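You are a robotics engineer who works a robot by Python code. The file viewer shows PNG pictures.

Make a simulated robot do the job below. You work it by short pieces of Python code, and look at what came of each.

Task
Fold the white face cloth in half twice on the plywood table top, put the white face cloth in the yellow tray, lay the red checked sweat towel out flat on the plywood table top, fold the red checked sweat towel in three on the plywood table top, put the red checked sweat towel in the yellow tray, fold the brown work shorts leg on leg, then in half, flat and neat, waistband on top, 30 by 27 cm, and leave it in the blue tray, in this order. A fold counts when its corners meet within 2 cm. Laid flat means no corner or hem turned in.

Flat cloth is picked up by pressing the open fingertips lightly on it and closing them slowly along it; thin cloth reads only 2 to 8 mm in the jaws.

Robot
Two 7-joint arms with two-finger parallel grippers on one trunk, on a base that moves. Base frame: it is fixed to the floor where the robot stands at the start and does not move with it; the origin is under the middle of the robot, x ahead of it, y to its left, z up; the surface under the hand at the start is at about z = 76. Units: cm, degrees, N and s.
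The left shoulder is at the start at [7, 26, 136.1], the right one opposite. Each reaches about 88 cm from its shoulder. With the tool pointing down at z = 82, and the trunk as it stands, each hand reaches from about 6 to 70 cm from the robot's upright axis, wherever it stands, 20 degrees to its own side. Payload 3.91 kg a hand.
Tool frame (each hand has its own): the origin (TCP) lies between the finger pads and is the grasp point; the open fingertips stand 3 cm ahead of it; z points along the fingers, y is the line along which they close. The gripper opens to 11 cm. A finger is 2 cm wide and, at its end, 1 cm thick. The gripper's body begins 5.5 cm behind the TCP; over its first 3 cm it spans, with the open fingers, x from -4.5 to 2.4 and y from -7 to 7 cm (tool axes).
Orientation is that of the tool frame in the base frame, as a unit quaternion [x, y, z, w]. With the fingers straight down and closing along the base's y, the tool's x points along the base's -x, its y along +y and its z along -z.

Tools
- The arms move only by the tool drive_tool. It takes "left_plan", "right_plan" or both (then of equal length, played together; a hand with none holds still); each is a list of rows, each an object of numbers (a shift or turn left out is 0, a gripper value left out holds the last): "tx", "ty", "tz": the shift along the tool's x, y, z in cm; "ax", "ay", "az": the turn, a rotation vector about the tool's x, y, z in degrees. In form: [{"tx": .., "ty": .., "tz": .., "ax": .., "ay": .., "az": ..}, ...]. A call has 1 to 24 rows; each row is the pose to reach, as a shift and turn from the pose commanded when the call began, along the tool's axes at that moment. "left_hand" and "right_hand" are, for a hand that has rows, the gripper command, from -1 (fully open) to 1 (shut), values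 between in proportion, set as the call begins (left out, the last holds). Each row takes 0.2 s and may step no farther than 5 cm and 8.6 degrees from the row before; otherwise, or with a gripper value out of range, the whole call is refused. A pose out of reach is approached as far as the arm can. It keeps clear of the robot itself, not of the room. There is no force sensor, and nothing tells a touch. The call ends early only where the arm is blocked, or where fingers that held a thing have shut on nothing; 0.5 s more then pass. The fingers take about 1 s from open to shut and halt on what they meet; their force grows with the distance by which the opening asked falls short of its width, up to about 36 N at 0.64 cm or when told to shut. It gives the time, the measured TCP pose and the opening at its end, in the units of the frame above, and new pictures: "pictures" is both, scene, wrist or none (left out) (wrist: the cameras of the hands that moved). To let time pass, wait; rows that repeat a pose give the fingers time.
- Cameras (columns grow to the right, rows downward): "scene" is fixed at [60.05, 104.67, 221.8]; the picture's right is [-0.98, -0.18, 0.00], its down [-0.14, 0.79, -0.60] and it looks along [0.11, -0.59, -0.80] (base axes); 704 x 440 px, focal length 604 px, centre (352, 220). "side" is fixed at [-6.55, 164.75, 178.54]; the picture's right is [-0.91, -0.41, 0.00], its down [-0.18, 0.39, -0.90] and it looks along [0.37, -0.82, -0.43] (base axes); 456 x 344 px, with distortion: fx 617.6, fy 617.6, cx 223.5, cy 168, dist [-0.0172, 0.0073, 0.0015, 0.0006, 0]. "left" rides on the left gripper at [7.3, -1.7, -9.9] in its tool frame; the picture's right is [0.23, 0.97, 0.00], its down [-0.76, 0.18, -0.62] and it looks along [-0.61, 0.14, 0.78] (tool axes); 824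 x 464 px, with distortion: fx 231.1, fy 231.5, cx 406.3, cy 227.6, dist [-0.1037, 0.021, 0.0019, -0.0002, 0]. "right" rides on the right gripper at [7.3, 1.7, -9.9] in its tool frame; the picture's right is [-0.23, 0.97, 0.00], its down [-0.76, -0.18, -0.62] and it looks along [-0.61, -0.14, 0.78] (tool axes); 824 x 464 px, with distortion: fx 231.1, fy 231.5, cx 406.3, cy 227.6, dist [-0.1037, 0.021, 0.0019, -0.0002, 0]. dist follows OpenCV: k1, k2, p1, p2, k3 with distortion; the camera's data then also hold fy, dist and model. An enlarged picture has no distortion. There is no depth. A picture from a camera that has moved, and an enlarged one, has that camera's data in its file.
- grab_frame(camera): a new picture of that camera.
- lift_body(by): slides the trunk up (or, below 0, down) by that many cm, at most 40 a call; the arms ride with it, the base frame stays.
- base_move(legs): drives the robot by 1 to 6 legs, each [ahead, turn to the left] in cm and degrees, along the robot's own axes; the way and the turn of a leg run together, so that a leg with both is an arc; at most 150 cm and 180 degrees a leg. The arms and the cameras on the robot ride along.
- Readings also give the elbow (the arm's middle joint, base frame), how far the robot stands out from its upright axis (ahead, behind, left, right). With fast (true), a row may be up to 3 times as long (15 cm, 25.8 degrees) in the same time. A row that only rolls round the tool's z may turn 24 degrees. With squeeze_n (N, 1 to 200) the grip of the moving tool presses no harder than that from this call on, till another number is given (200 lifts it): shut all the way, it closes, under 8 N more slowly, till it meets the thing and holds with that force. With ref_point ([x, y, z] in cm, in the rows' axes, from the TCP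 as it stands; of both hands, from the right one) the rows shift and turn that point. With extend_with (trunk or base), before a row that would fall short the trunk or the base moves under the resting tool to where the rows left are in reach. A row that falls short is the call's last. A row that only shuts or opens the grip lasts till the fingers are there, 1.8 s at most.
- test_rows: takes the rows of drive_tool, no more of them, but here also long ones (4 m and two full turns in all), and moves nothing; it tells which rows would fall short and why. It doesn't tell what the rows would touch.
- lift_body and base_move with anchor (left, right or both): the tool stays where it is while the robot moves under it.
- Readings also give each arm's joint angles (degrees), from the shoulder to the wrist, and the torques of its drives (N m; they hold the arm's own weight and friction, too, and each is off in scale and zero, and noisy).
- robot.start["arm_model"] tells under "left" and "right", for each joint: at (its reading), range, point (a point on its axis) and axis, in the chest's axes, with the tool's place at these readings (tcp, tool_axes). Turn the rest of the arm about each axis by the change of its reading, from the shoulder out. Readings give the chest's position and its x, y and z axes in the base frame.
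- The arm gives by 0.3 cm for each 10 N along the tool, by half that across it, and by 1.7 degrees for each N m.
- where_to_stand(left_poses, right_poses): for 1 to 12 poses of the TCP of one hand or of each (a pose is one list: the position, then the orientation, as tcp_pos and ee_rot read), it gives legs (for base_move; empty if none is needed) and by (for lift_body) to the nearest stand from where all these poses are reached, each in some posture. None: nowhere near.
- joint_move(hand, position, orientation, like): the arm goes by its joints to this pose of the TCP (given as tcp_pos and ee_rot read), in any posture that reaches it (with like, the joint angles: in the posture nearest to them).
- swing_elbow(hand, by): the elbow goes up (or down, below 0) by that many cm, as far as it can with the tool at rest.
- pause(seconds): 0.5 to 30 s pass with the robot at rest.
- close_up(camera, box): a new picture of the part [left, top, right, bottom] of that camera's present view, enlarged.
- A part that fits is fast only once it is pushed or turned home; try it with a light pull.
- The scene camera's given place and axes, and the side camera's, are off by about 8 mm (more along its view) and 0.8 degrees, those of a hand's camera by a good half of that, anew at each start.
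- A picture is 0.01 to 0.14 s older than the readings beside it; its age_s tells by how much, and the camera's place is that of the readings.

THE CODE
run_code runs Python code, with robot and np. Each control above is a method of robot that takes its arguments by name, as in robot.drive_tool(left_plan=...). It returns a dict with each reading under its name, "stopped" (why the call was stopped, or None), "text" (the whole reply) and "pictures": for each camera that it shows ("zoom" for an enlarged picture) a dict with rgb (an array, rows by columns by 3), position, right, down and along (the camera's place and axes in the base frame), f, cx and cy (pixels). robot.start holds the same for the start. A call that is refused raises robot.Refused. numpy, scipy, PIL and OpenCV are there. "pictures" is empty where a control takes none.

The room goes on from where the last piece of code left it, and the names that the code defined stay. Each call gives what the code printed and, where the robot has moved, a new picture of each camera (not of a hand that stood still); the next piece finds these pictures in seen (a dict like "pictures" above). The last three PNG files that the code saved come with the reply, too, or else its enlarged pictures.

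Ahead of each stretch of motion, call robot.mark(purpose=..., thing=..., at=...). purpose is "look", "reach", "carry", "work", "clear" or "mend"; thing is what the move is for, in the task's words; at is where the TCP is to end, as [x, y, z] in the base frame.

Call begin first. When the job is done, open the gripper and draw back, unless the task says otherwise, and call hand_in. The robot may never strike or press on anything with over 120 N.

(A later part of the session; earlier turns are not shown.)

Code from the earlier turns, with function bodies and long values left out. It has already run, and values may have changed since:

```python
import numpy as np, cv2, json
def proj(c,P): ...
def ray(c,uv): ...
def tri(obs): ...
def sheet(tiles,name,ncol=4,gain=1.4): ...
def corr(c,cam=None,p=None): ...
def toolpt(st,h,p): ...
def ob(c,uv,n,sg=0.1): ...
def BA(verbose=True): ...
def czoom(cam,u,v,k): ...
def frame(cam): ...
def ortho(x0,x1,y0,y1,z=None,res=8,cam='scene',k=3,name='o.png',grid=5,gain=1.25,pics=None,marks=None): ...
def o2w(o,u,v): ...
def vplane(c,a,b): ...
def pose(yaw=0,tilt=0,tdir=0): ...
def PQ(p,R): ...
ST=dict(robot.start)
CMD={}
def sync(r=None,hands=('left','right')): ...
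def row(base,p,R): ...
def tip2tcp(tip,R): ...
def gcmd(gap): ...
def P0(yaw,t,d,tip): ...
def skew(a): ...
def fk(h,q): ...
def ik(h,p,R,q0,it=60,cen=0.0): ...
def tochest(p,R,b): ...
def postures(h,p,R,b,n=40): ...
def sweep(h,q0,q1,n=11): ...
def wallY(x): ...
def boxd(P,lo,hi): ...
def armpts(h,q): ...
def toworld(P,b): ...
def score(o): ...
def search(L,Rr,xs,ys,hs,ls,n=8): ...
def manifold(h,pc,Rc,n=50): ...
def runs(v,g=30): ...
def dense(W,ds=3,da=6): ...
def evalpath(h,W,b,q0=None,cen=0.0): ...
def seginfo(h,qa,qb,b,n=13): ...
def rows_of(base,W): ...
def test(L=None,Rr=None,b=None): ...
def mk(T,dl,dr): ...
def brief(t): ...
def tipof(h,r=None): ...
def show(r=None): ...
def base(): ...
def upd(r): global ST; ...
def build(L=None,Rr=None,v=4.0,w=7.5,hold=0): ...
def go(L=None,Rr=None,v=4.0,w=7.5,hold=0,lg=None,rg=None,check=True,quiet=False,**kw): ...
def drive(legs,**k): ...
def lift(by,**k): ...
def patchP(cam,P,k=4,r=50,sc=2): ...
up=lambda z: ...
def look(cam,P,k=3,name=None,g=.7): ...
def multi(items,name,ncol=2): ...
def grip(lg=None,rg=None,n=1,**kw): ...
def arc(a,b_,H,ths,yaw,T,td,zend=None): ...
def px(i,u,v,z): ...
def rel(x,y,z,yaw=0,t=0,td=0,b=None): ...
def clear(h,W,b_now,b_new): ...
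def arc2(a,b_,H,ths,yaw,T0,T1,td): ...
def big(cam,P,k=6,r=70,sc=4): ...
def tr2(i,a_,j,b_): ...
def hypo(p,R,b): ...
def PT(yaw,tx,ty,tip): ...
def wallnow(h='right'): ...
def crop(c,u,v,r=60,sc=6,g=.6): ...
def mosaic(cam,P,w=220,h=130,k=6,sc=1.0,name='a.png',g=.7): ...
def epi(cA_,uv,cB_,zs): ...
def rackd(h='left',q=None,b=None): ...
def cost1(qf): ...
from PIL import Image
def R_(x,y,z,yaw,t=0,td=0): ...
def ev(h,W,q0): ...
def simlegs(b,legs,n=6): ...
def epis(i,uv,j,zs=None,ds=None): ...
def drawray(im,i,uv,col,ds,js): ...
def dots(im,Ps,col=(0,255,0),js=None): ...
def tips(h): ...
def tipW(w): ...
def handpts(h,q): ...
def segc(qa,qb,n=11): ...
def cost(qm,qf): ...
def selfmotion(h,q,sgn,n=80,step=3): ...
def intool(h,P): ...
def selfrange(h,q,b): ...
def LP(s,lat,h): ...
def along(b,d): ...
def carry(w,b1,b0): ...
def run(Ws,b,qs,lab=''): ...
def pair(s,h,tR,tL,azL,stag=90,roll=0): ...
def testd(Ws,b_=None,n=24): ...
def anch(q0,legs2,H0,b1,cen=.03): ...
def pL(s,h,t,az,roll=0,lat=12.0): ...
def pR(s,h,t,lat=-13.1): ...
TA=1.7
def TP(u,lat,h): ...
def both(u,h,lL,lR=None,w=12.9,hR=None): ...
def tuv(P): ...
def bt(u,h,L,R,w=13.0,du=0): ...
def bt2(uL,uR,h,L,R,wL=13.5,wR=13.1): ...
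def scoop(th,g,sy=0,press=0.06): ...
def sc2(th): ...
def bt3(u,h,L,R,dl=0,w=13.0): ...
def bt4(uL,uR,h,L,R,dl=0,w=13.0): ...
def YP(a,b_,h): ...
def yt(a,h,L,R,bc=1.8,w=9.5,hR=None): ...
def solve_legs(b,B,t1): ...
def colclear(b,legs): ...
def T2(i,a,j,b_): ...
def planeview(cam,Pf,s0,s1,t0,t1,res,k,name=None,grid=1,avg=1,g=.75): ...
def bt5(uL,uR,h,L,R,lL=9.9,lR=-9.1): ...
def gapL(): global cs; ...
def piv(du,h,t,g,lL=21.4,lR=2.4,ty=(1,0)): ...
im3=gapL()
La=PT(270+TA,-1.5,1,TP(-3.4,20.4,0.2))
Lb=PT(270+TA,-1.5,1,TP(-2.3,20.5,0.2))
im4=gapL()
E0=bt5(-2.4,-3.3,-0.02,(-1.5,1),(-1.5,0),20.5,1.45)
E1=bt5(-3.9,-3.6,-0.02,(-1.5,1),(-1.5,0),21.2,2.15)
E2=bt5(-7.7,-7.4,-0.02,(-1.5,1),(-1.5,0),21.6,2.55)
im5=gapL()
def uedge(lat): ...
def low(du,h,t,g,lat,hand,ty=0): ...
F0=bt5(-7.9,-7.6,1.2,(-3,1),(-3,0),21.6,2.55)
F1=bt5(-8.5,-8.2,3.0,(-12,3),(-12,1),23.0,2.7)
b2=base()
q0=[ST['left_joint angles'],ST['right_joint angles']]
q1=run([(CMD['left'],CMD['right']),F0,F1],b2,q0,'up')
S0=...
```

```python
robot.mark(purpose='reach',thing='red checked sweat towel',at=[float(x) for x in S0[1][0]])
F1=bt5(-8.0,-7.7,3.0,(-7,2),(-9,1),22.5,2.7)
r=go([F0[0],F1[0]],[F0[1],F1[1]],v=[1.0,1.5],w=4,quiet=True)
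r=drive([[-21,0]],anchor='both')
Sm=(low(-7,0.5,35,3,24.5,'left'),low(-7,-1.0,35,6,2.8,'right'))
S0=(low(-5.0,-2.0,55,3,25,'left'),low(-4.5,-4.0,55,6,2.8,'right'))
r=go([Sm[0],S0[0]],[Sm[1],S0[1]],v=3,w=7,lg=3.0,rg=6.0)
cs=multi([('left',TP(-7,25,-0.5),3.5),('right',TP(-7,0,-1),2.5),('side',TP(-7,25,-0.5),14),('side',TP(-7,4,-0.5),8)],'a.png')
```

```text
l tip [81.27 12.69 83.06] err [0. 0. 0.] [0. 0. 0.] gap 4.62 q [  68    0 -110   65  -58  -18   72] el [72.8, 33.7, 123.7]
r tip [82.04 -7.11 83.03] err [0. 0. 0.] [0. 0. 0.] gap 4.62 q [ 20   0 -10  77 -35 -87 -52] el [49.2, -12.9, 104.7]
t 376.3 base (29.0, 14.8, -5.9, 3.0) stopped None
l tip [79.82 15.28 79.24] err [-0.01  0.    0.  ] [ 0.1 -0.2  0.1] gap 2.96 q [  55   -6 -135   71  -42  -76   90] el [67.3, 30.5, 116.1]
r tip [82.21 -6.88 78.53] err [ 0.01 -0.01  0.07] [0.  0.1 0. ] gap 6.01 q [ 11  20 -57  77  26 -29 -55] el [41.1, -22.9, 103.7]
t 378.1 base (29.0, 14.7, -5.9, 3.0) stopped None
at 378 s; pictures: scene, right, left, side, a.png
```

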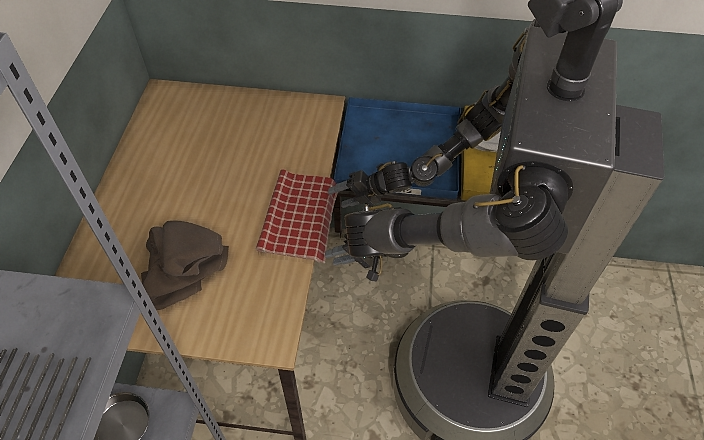

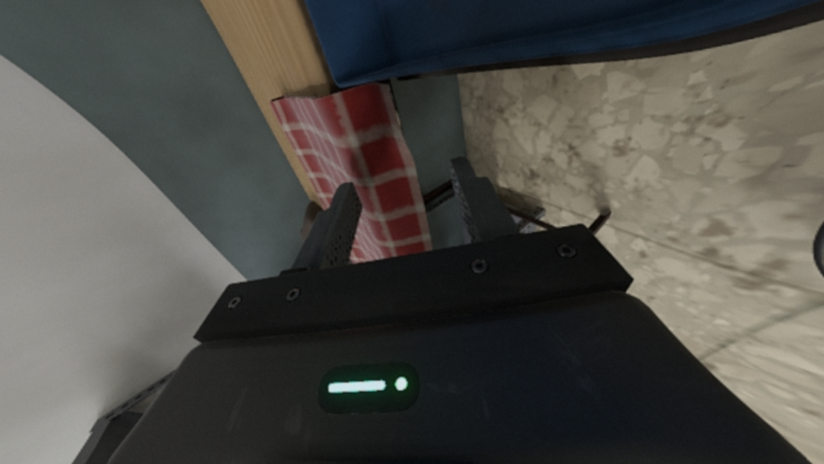

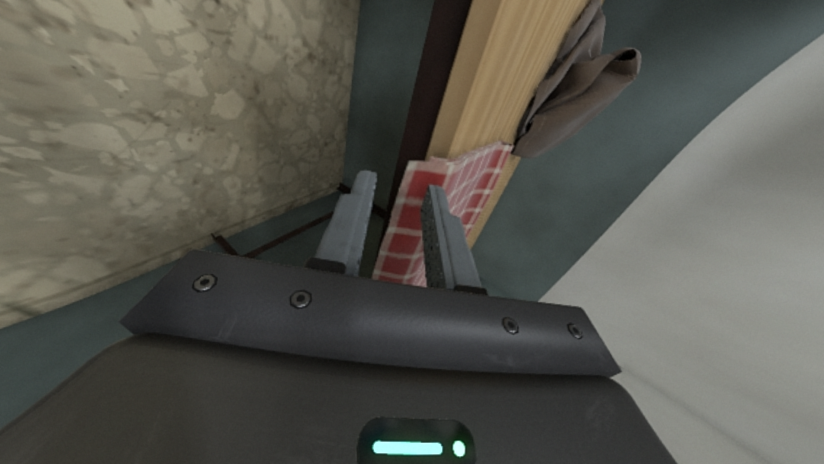

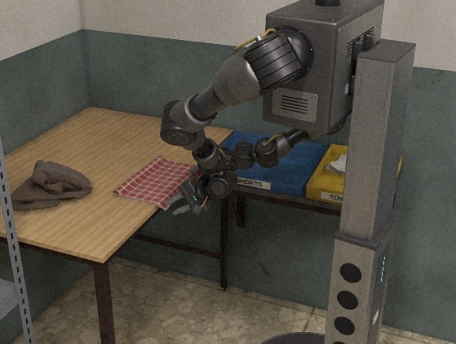

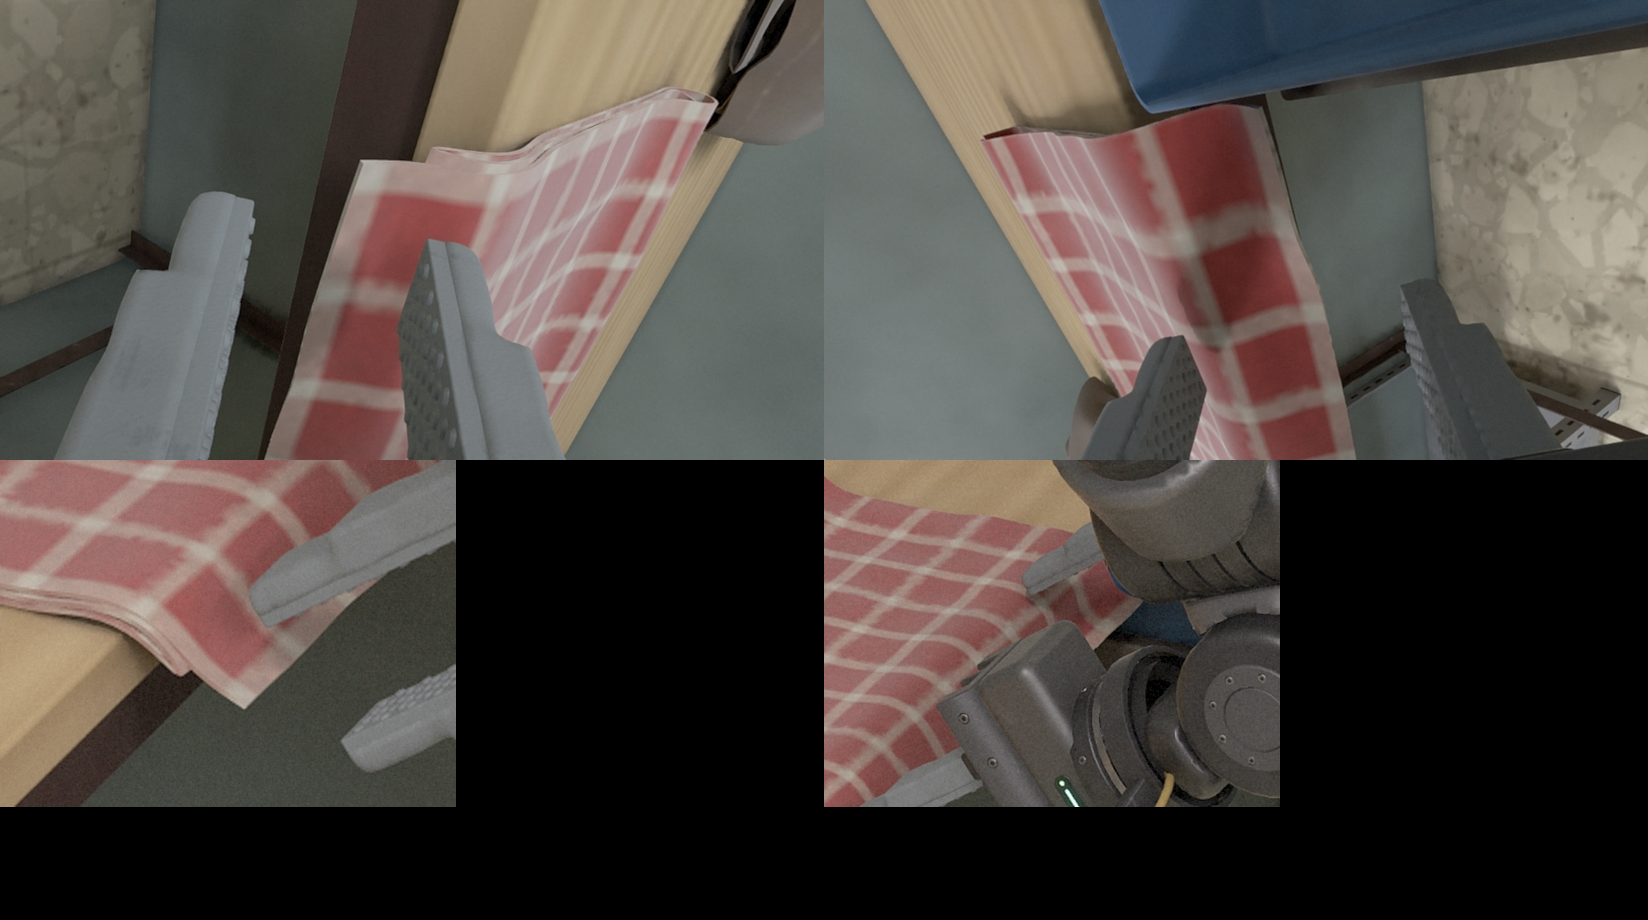

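```python
for lab,a in [('top L',(0,(359,160),2,(245,708))),('crease L',(0,(433,147),2,(181,675))),('hem stripe1',(0,(318,292),2,(304,655)))]:
    P,e=tr2(*a); t=tuv(P); print(lab,np.round(t,2),'du',round(t[0]-uedge(t[1]),2),e)
cs=multi([('right',TP(-7,-1,-1),5),('scene',TP(-7,0,-1),12),('left',TP(-7,22,-1),4),('scene',TP(-7,23,-1),12)],'a.png')
im=Image.open('a.png'); Image.fromarray(np.clip(255*(np.array(im)/255.)**.8,0,255).astype(np.uint8)).save('a.png')
```

```text
top L [-8.26 26.65 -1.32] du -3.03 0.02
crease L [-6.78 26.92 -0.63] du -1.55 0.0
hem stripe1 [-8.17 23.56 -1.56] du -2.99 0.0
at 378 s; pictures: a.png
```

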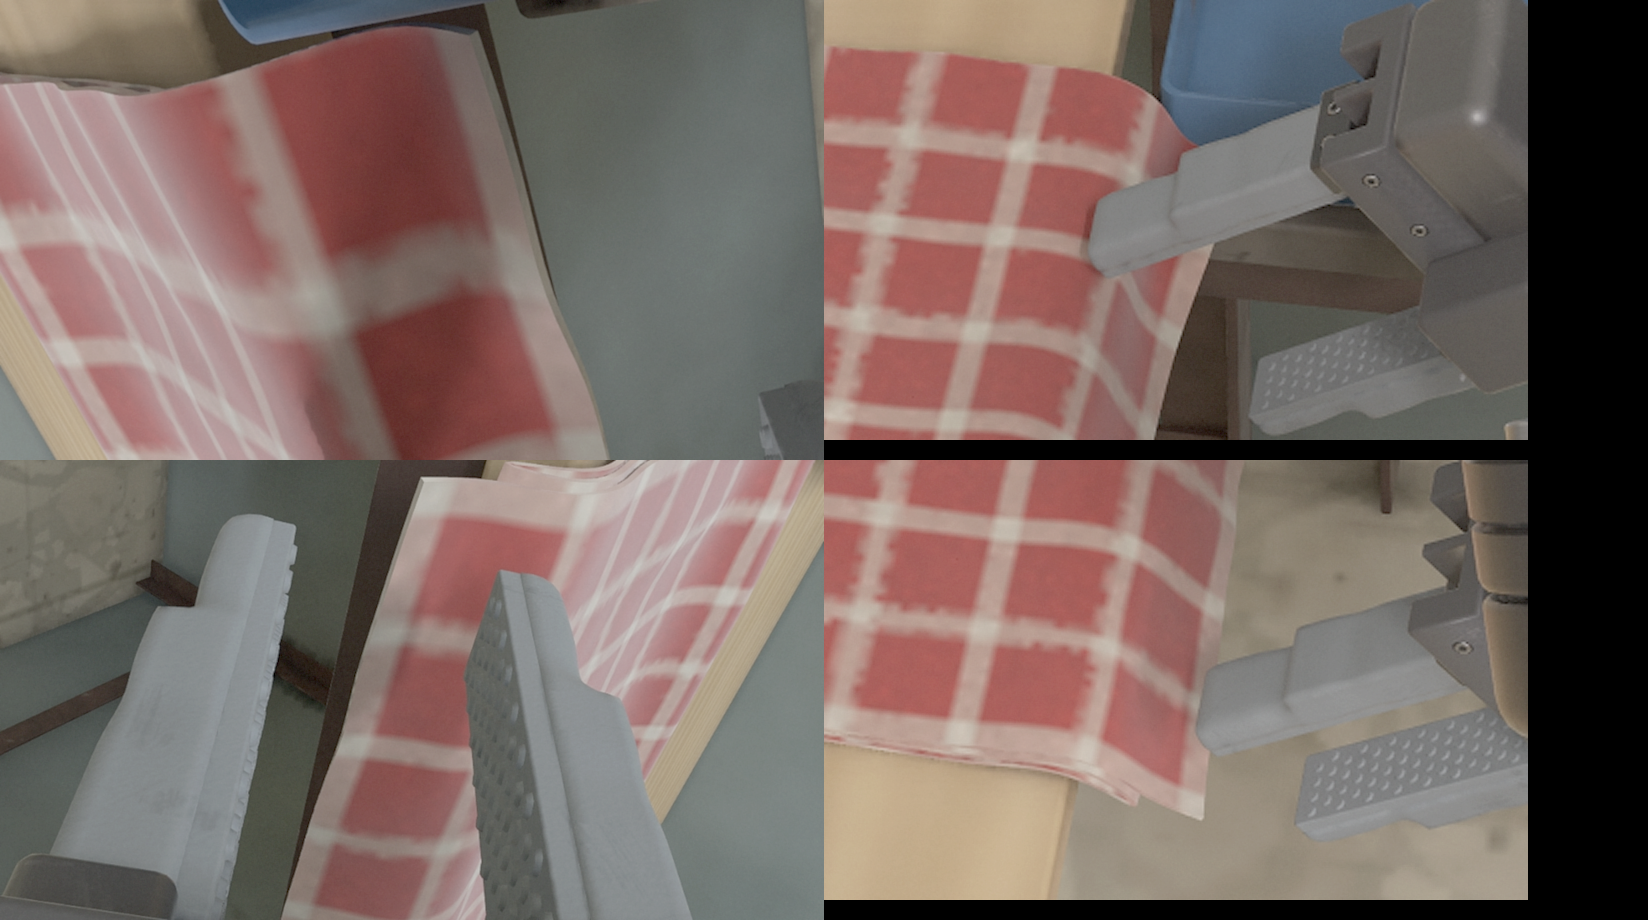

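```python
P,e=tr2(0,(592,437),1,(1168,335)); t=tuv(P); print(np.round(t,2),round(t[0]-uedge(t[1]),2),e)
LL_=25.2
Ls=[low(-3.6,-2.3,55,3,LL_,'left'),low(-2.35,-2.25,55,3,LL_,'left'),low(-2.4,-1.4,55,3,LL_,'left'),low(-2.25,-0.5,55,3,LL_,'left')]
Rs=[low(-2.0,-4.0,55,6,2.8,'right'),low(-0.35,-3.9,55,6,2.8,'right'),low(-0.85,-2.3,55,6,2.8,'right'),low(-1.1,-1.0,55,6,2.8,'right')]
r=go(Ls,Rs,v=[1.6,1.0,0.8,0.7],w=3)
cs=multi([('left',TP(-7,25,0),4),('right',TP(-7,0,0),3),('side',TP(-7,25,0),14),('scene',TP(-7,2,0),12)],'a.png')
```

```text
[-7.09  2.34 -2.71] -2.25 0.06
l tip [82.58 15.49 80.72] err [ 0.01 -0.07 -0.01] [ 0.2 -0.1  0.1] gap 2.96 q [  58   -4 -134   72  -39  -74   85] el [68.8, 31.6, 117.7]
r tip [85.57 -6.84 81.46] err [-0.02 -0.07  0.01] [-0.1  0.2  0. ] gap 6.01 q [ 15  19 -55  79  22 -33 -55] el [43.3, -23.1, 104.3]
t 380.1 base (29.0, 14.7, -5.9, 3.1) stopped None
at 380 s; pictures: scene, right, left, side, a.png
```

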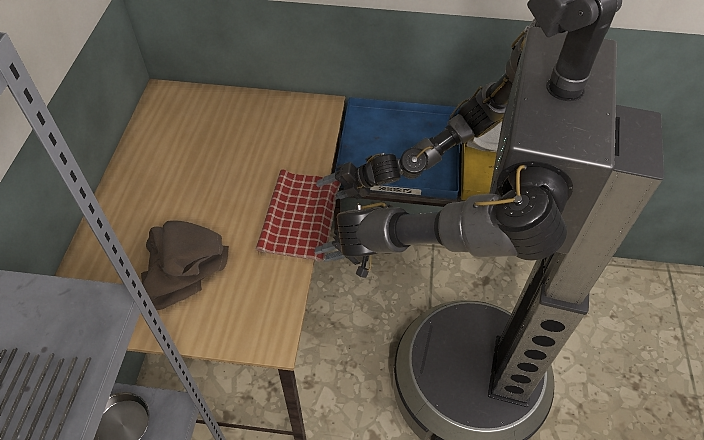

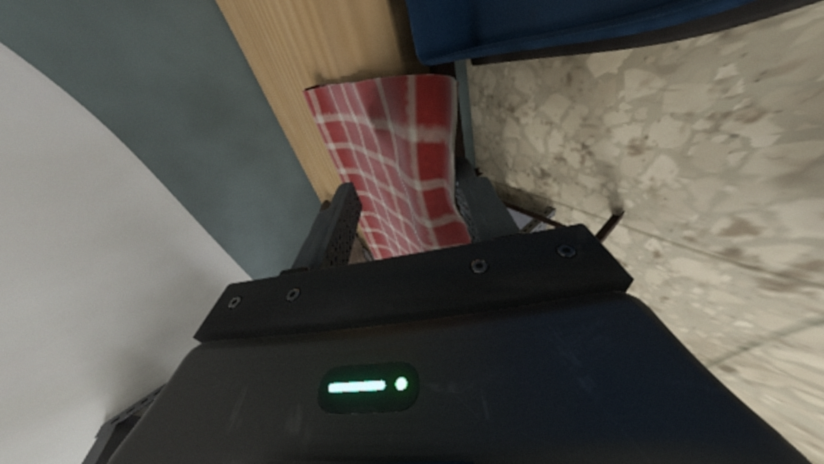

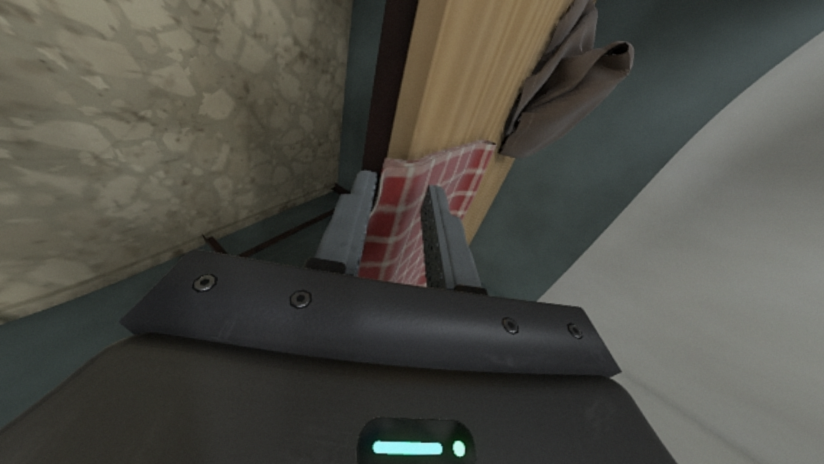

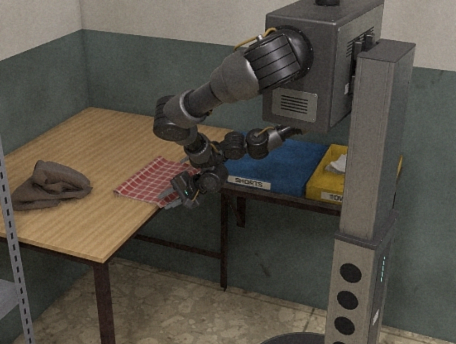

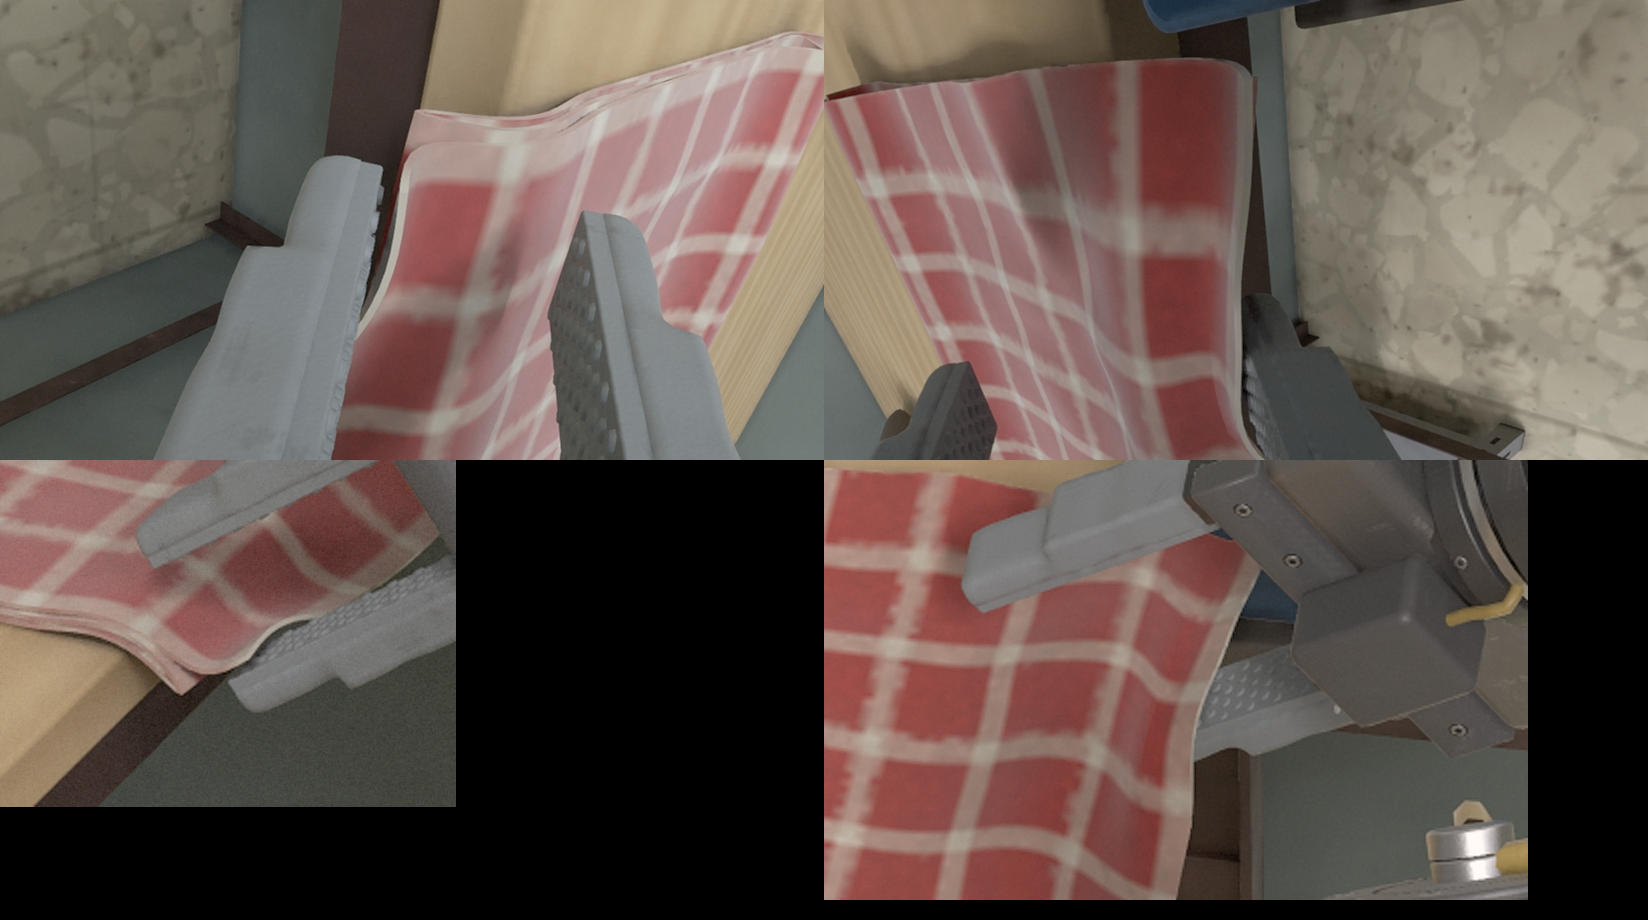

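```python
def onlat(i,uv,lat):
    c=cs[i]; d=ray(c,(uv[0]-c['off'][0],uv[1]-c['off'][1])); o=tuv(c['position']); dd=tuv(c['position']+d)-o
    dd=np.array([np.dot(d,TP(1,0,0)-TP(0,0,0)),np.dot(d,TP(0,1,0)-TP(0,0,0)),d[2]]); p=o+dd*(lat-o[1])/dd[1]; return np.round([p[0]-uedge(p[1]),p[1],p[2]],2)
for la in(-2.8,-3.1): print(onlat(1,(1255,75),la),onlat(1,(1247,85),la))
P,e=tr2(0,(415,111),2,(180,694)); t=tuv(P); print('crease L',np.round(t,2),round(t[0]-uedge(t[1]),2),e)
cs=multi([('right',TP(-7,-2,-0.5),6),('right',TP(-7,2,-0.5),6),('left',TP(-7,2,-0.5),6),('side',TP(-7,4,-0.5),14)],'a.png')
im=Image.open('a.png'); Image.fromarray(np.clip(255*(np.array(im)/255.)**.7,0,255).astype(np.uint8)).save('a.png')
```

```text
[-3.88 -2.8   0.43] [-4.27 -2.8   0.97]
[-5.51 -3.1   2.05] [-5.81 -3.1   2.46]
crease L [-6.67 26.77 -0.74] -1.44 0.01
at 380 s; pictures: a.png
```

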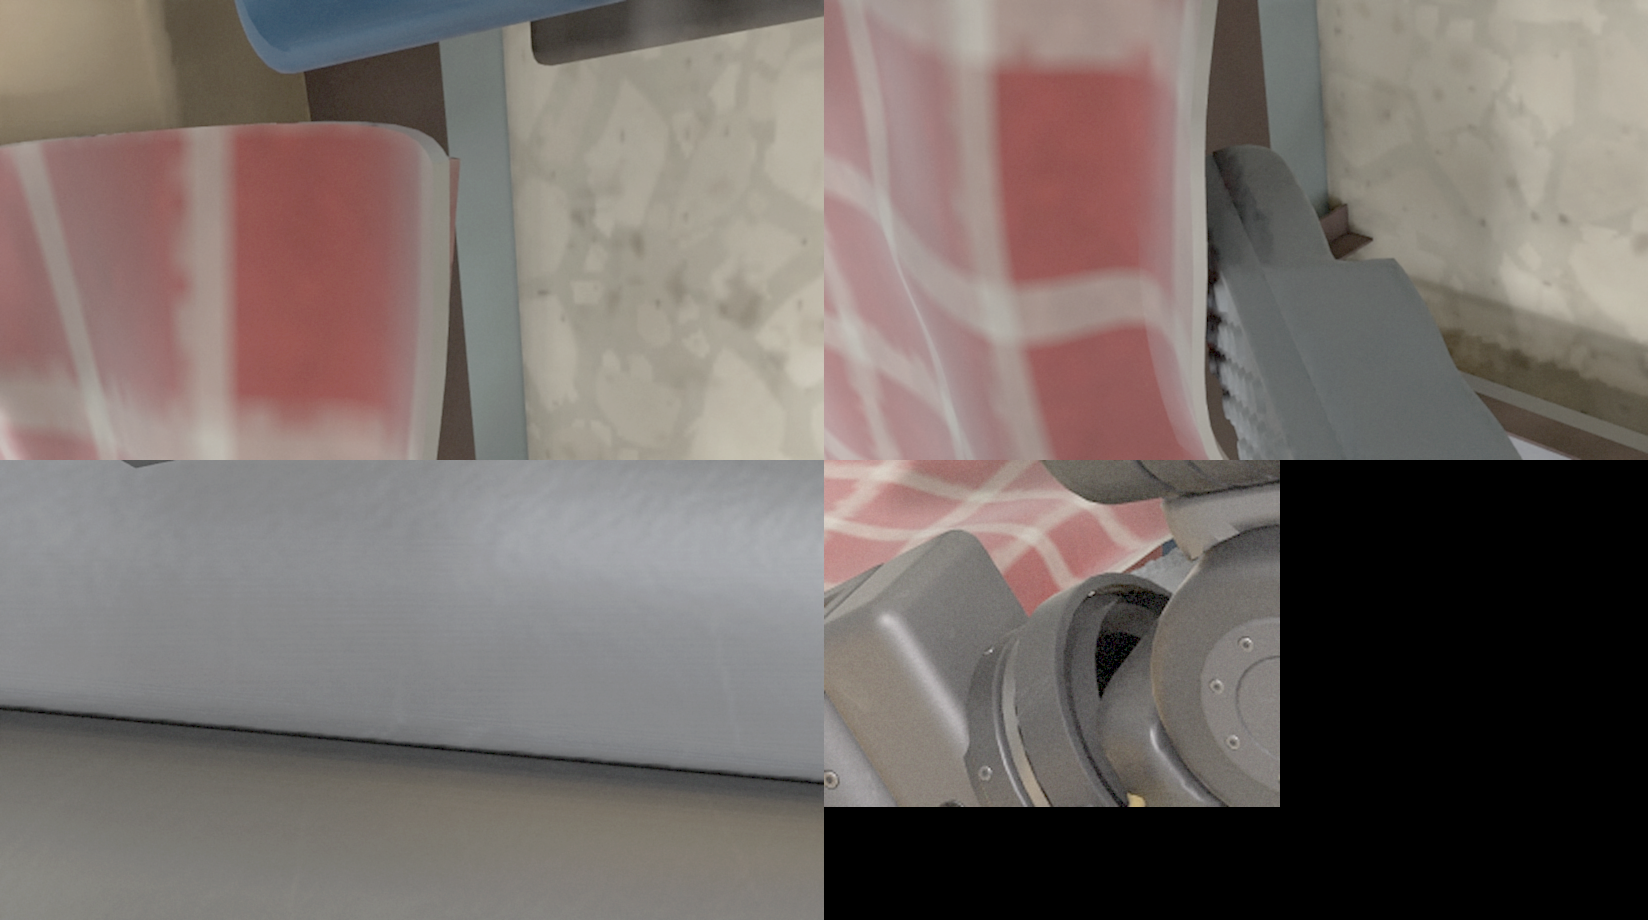

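```python
Rc=low(-0.35,0.2,55,0.4,2.8,'right'); Lc=low(-1.7,0.4,55,0.2,LL_,'left')
r=go([Lc],[Rc],v=0.3,w=3,lg=0,rg=0,hold=2,squeeze_n=15)
cs=multi([('left',TP(-7,25,0),4),('right',TP(-7,0,0),3),('side',TP(-7,25,0),14),('scene',TP(-7,2,0),12)],'a.png')
```

```text
l tip [82.36 15.55 80.5 ] err [ 0.04 -0.    0.02] [ 0.2 -0.1  0.1] gap 0.19 q [  58   -4 -134   72  -39  -74   85] el [68.7, 31.6, 117.5]
r tip [84.76 -6.78 80.39] err [0.01 0.   0.03] [0.1 0.  0.1] gap 1.3 q [ 14  19 -55  78  23 -31 -55] el [42.7, -22.8, 104.1]
t 382.7 base (29.1, 14.8, -5.9, 3.1) stopped None
at 383 s; pictures: scene, right, left, side, a.png
```

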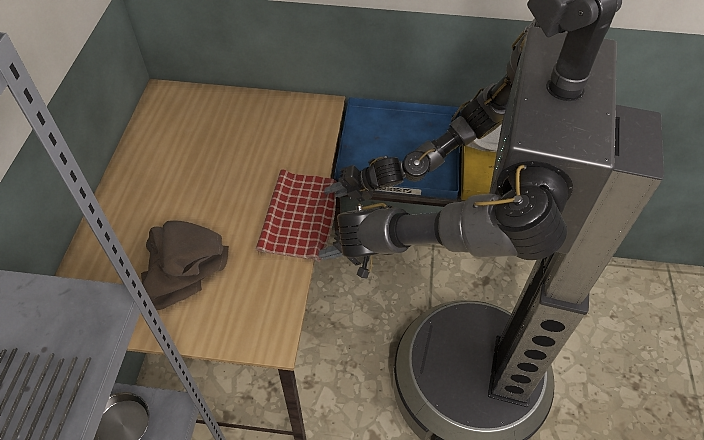

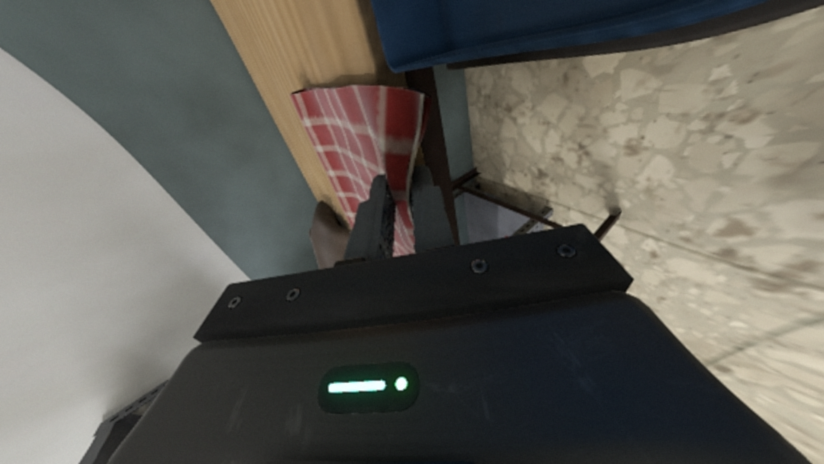

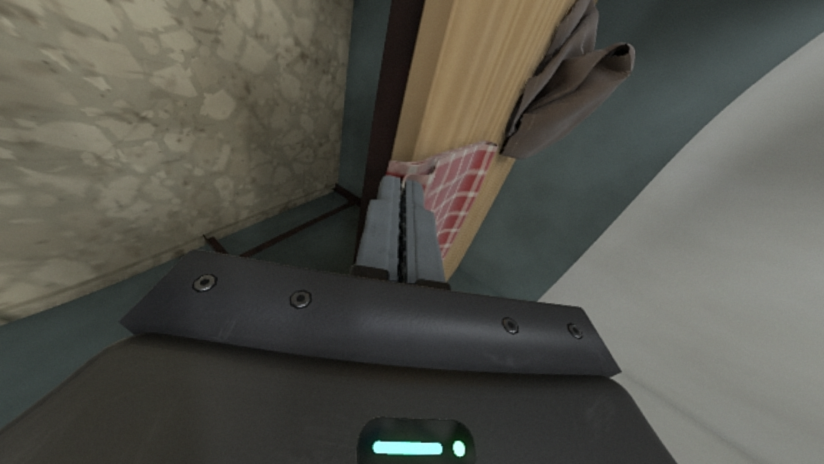

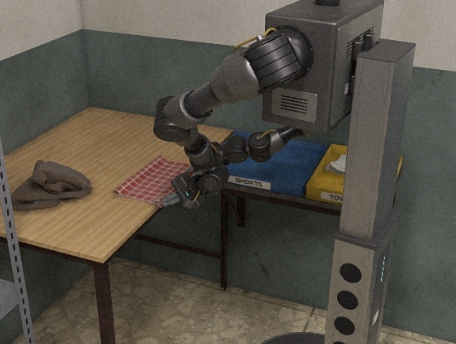

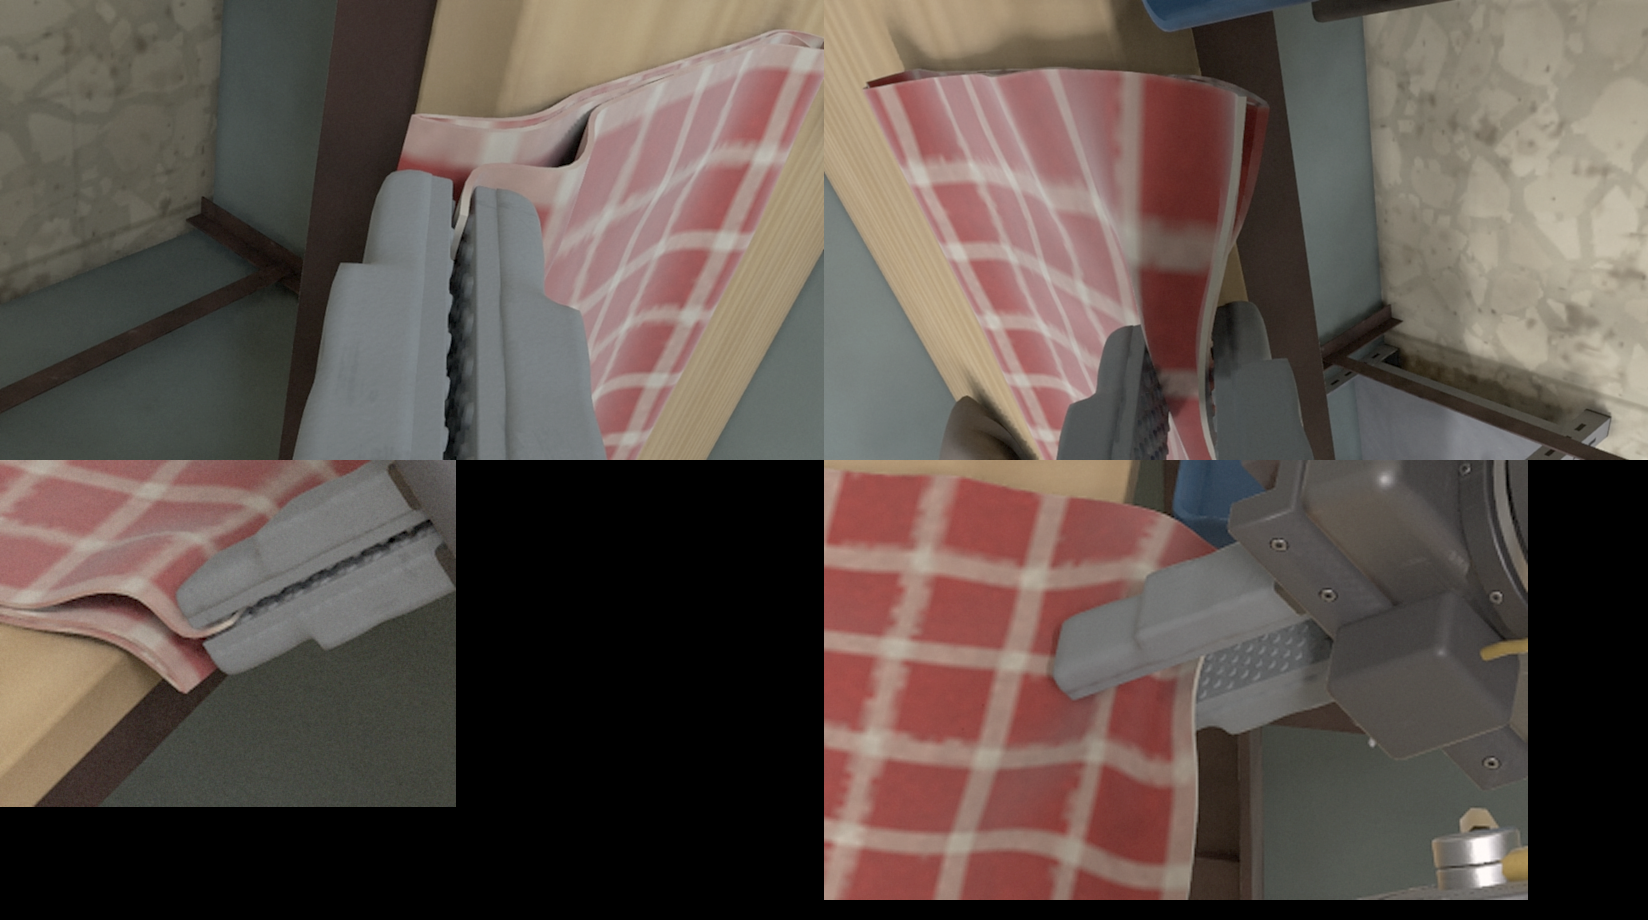

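```python
r=robot.grab_frame(camera='right'); print({k:v for k,v in r.items() if 'gap' in k or k=='time'})
cs=multi([('right',TP(-6,1,0.5),4),('scene',TP(-7,2,0),12)],'a.png')
```

```text
{}
at 383 s; pictures: a.png
```

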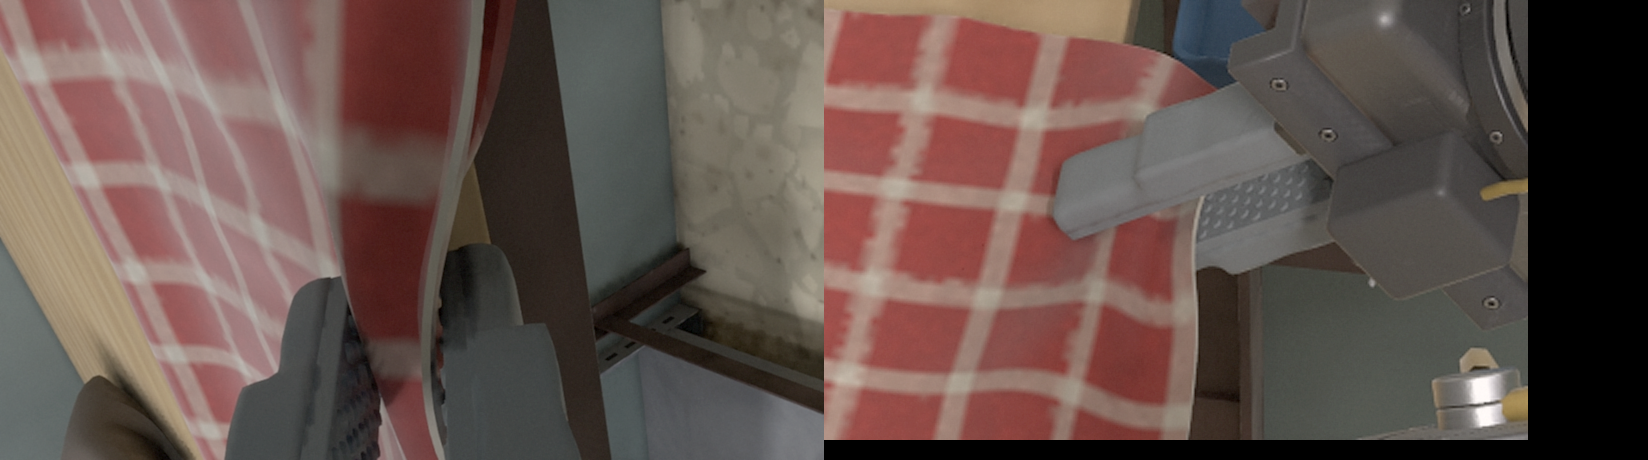

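```python
Rd=low(-1.55,0.45,55,2.5,2.8,'right')
r=go(None,[Rd],v=0.4,w=3,rg=2.5)
cs=multi([('right',TP(-6,0,0.5),3),('scene',TP(-7,2,0),12)],'a.png')
```

```text
l tip [82.34 15.54 80.51] err [ 0.02 -0.01  0.03] [ 0.2 -0.1  0.1] gap 0.19 q [  58   -4 -134   72  -39  -74   85] el [68.7, 31.6, 117.5]
r tip [84.19 -6.83 81.48] err [ 0.04 -0.03  0.01] [ 0.3 -0.   0.1] gap 2.52 q [ 13  20 -55  82  24 -34 -56] el [42.2, -23.5, 104.2]
t 384.0 base (29.1, 14.7, -5.9, 3.1) stopped None
at 384 s; pictures: scene, right, side, a.png
```

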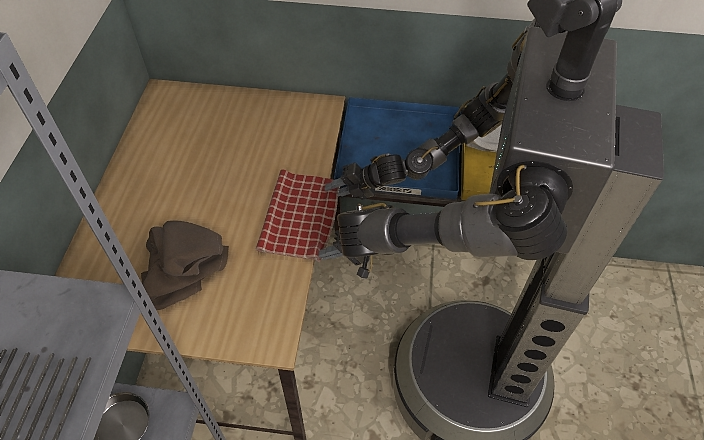

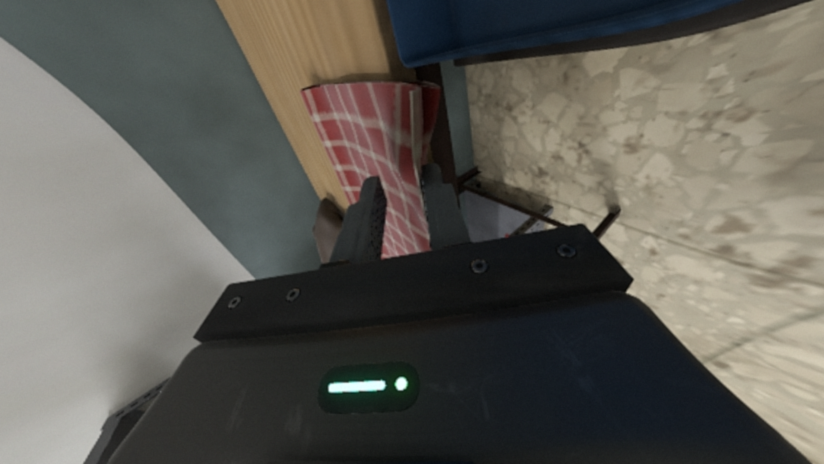

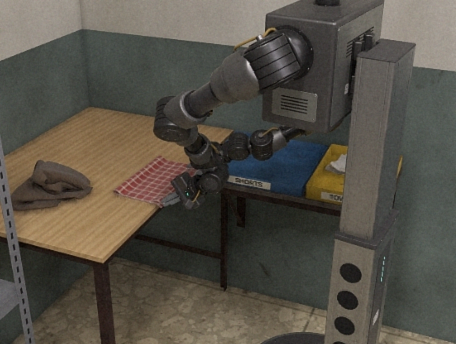

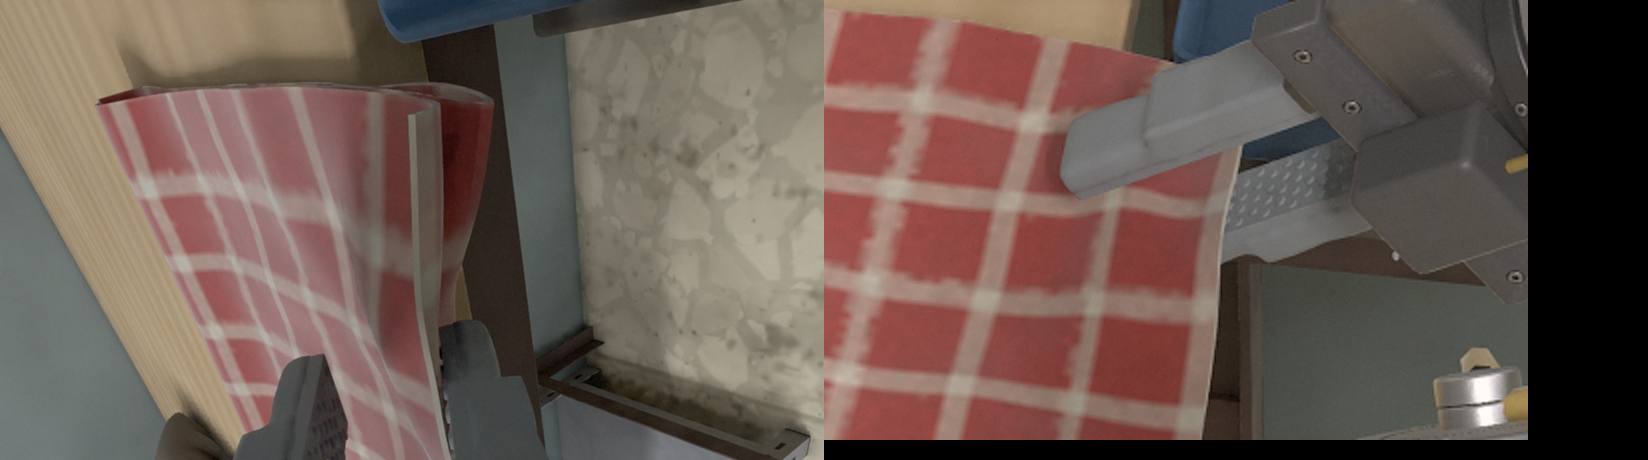

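```python
tp=toolpt('right',[0,1.25,3]) if False else None
p,R=CMD['right']; Q=p+R.apply([1.0,1.25,2.5])
c=mosaic('right',Q,w=70,h=110,k=6,sc=1.5,name='a.png',g=.5)
print(np.round(tuv(Q),2))
for nm,pt in [('tip near',[1,1.25,3]),('tip far',[-1,1.25,3]),('2cm near',[1,1.25,1])]:
    print(nm,np.round(proj(c,p+R.apply(pt))[0]))
```

```text
[-6.8   1.8   0.74]
tip near [310. 461.]
tip far [364. 718.]
2cm near [330. 609.]
at 384 s; pictures: a.png
```

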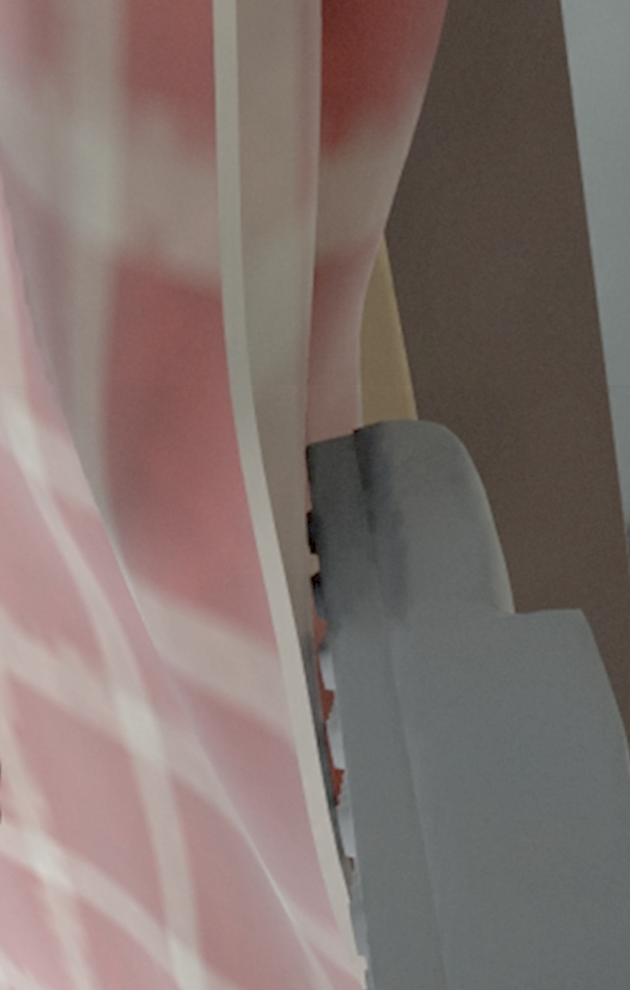

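```python
robot.mark(purpose='mend',thing='red checked sweat towel',at=[float(x) for x in low(-0.6,0.6,55,0.2,2.8,'right')[0]])
r=grip(rg=0,squeeze_n=15)
if ST['right_finger_gap']<0.3:
    A1=(low(0,4.5,52,0.2,LL_,'left'),low(0.6,4.8,52,0.2,2.8,'right')); A2=(low(2.8,9.8,48,0.2,LL_,'left'),low(3.4,9.5,48,0.2,2.8,'right'))
    r=go([A1[0],A2[0]],[A1[1],A2[1]],v=2.0,w=3)
cs=multi([('left',TP(2,25,2),1.8),('right',TP(2,0,2),1.8),('side',TP(3,25,3),6),('scene',TP(-5,4,3),8)],'a.png')
```

```text
l tip [82.35 15.54 80.51] err [ 0.03 -0.01  0.03] [ 0.2 -0.1  0.1] gap 0.19 q [  58   -4 -134   72  -39  -74   85] el [68.7, 31.6, 117.5]
r tip [84.18 -6.8  81.51] err [0.04 0.   0.04] [0.2 0.1 0.1] gap 0.23 q [ 13  20 -55  82  24 -34 -56] el [42.2, -23.5, 104.2]
t 385.7 base (29.1, 14.8, -5.9, 3.1) stopped None
l tip [86.87 15.65 89.85] err [ 0.05 -0.01 -0.03] [-0.3 -0.2 -0.1] gap 0.19 q [  66    5 -114   85  -57  -70   83] el [72.8, 36.9, 122.8]
r tip [88.48 -6.68 89.59] err [ 0.03 -0.    0.01] [ 0.1 -0.1  0. ] gap 0.25 q [ 20  21 -46  92   6 -54 -51] el [46.3, -24.5, 105.8]
t 387.6 base (29.1, 14.7, -5.9, 3.0) stopped None
at 388 s; pictures: scene, right, left, side, a.png
```

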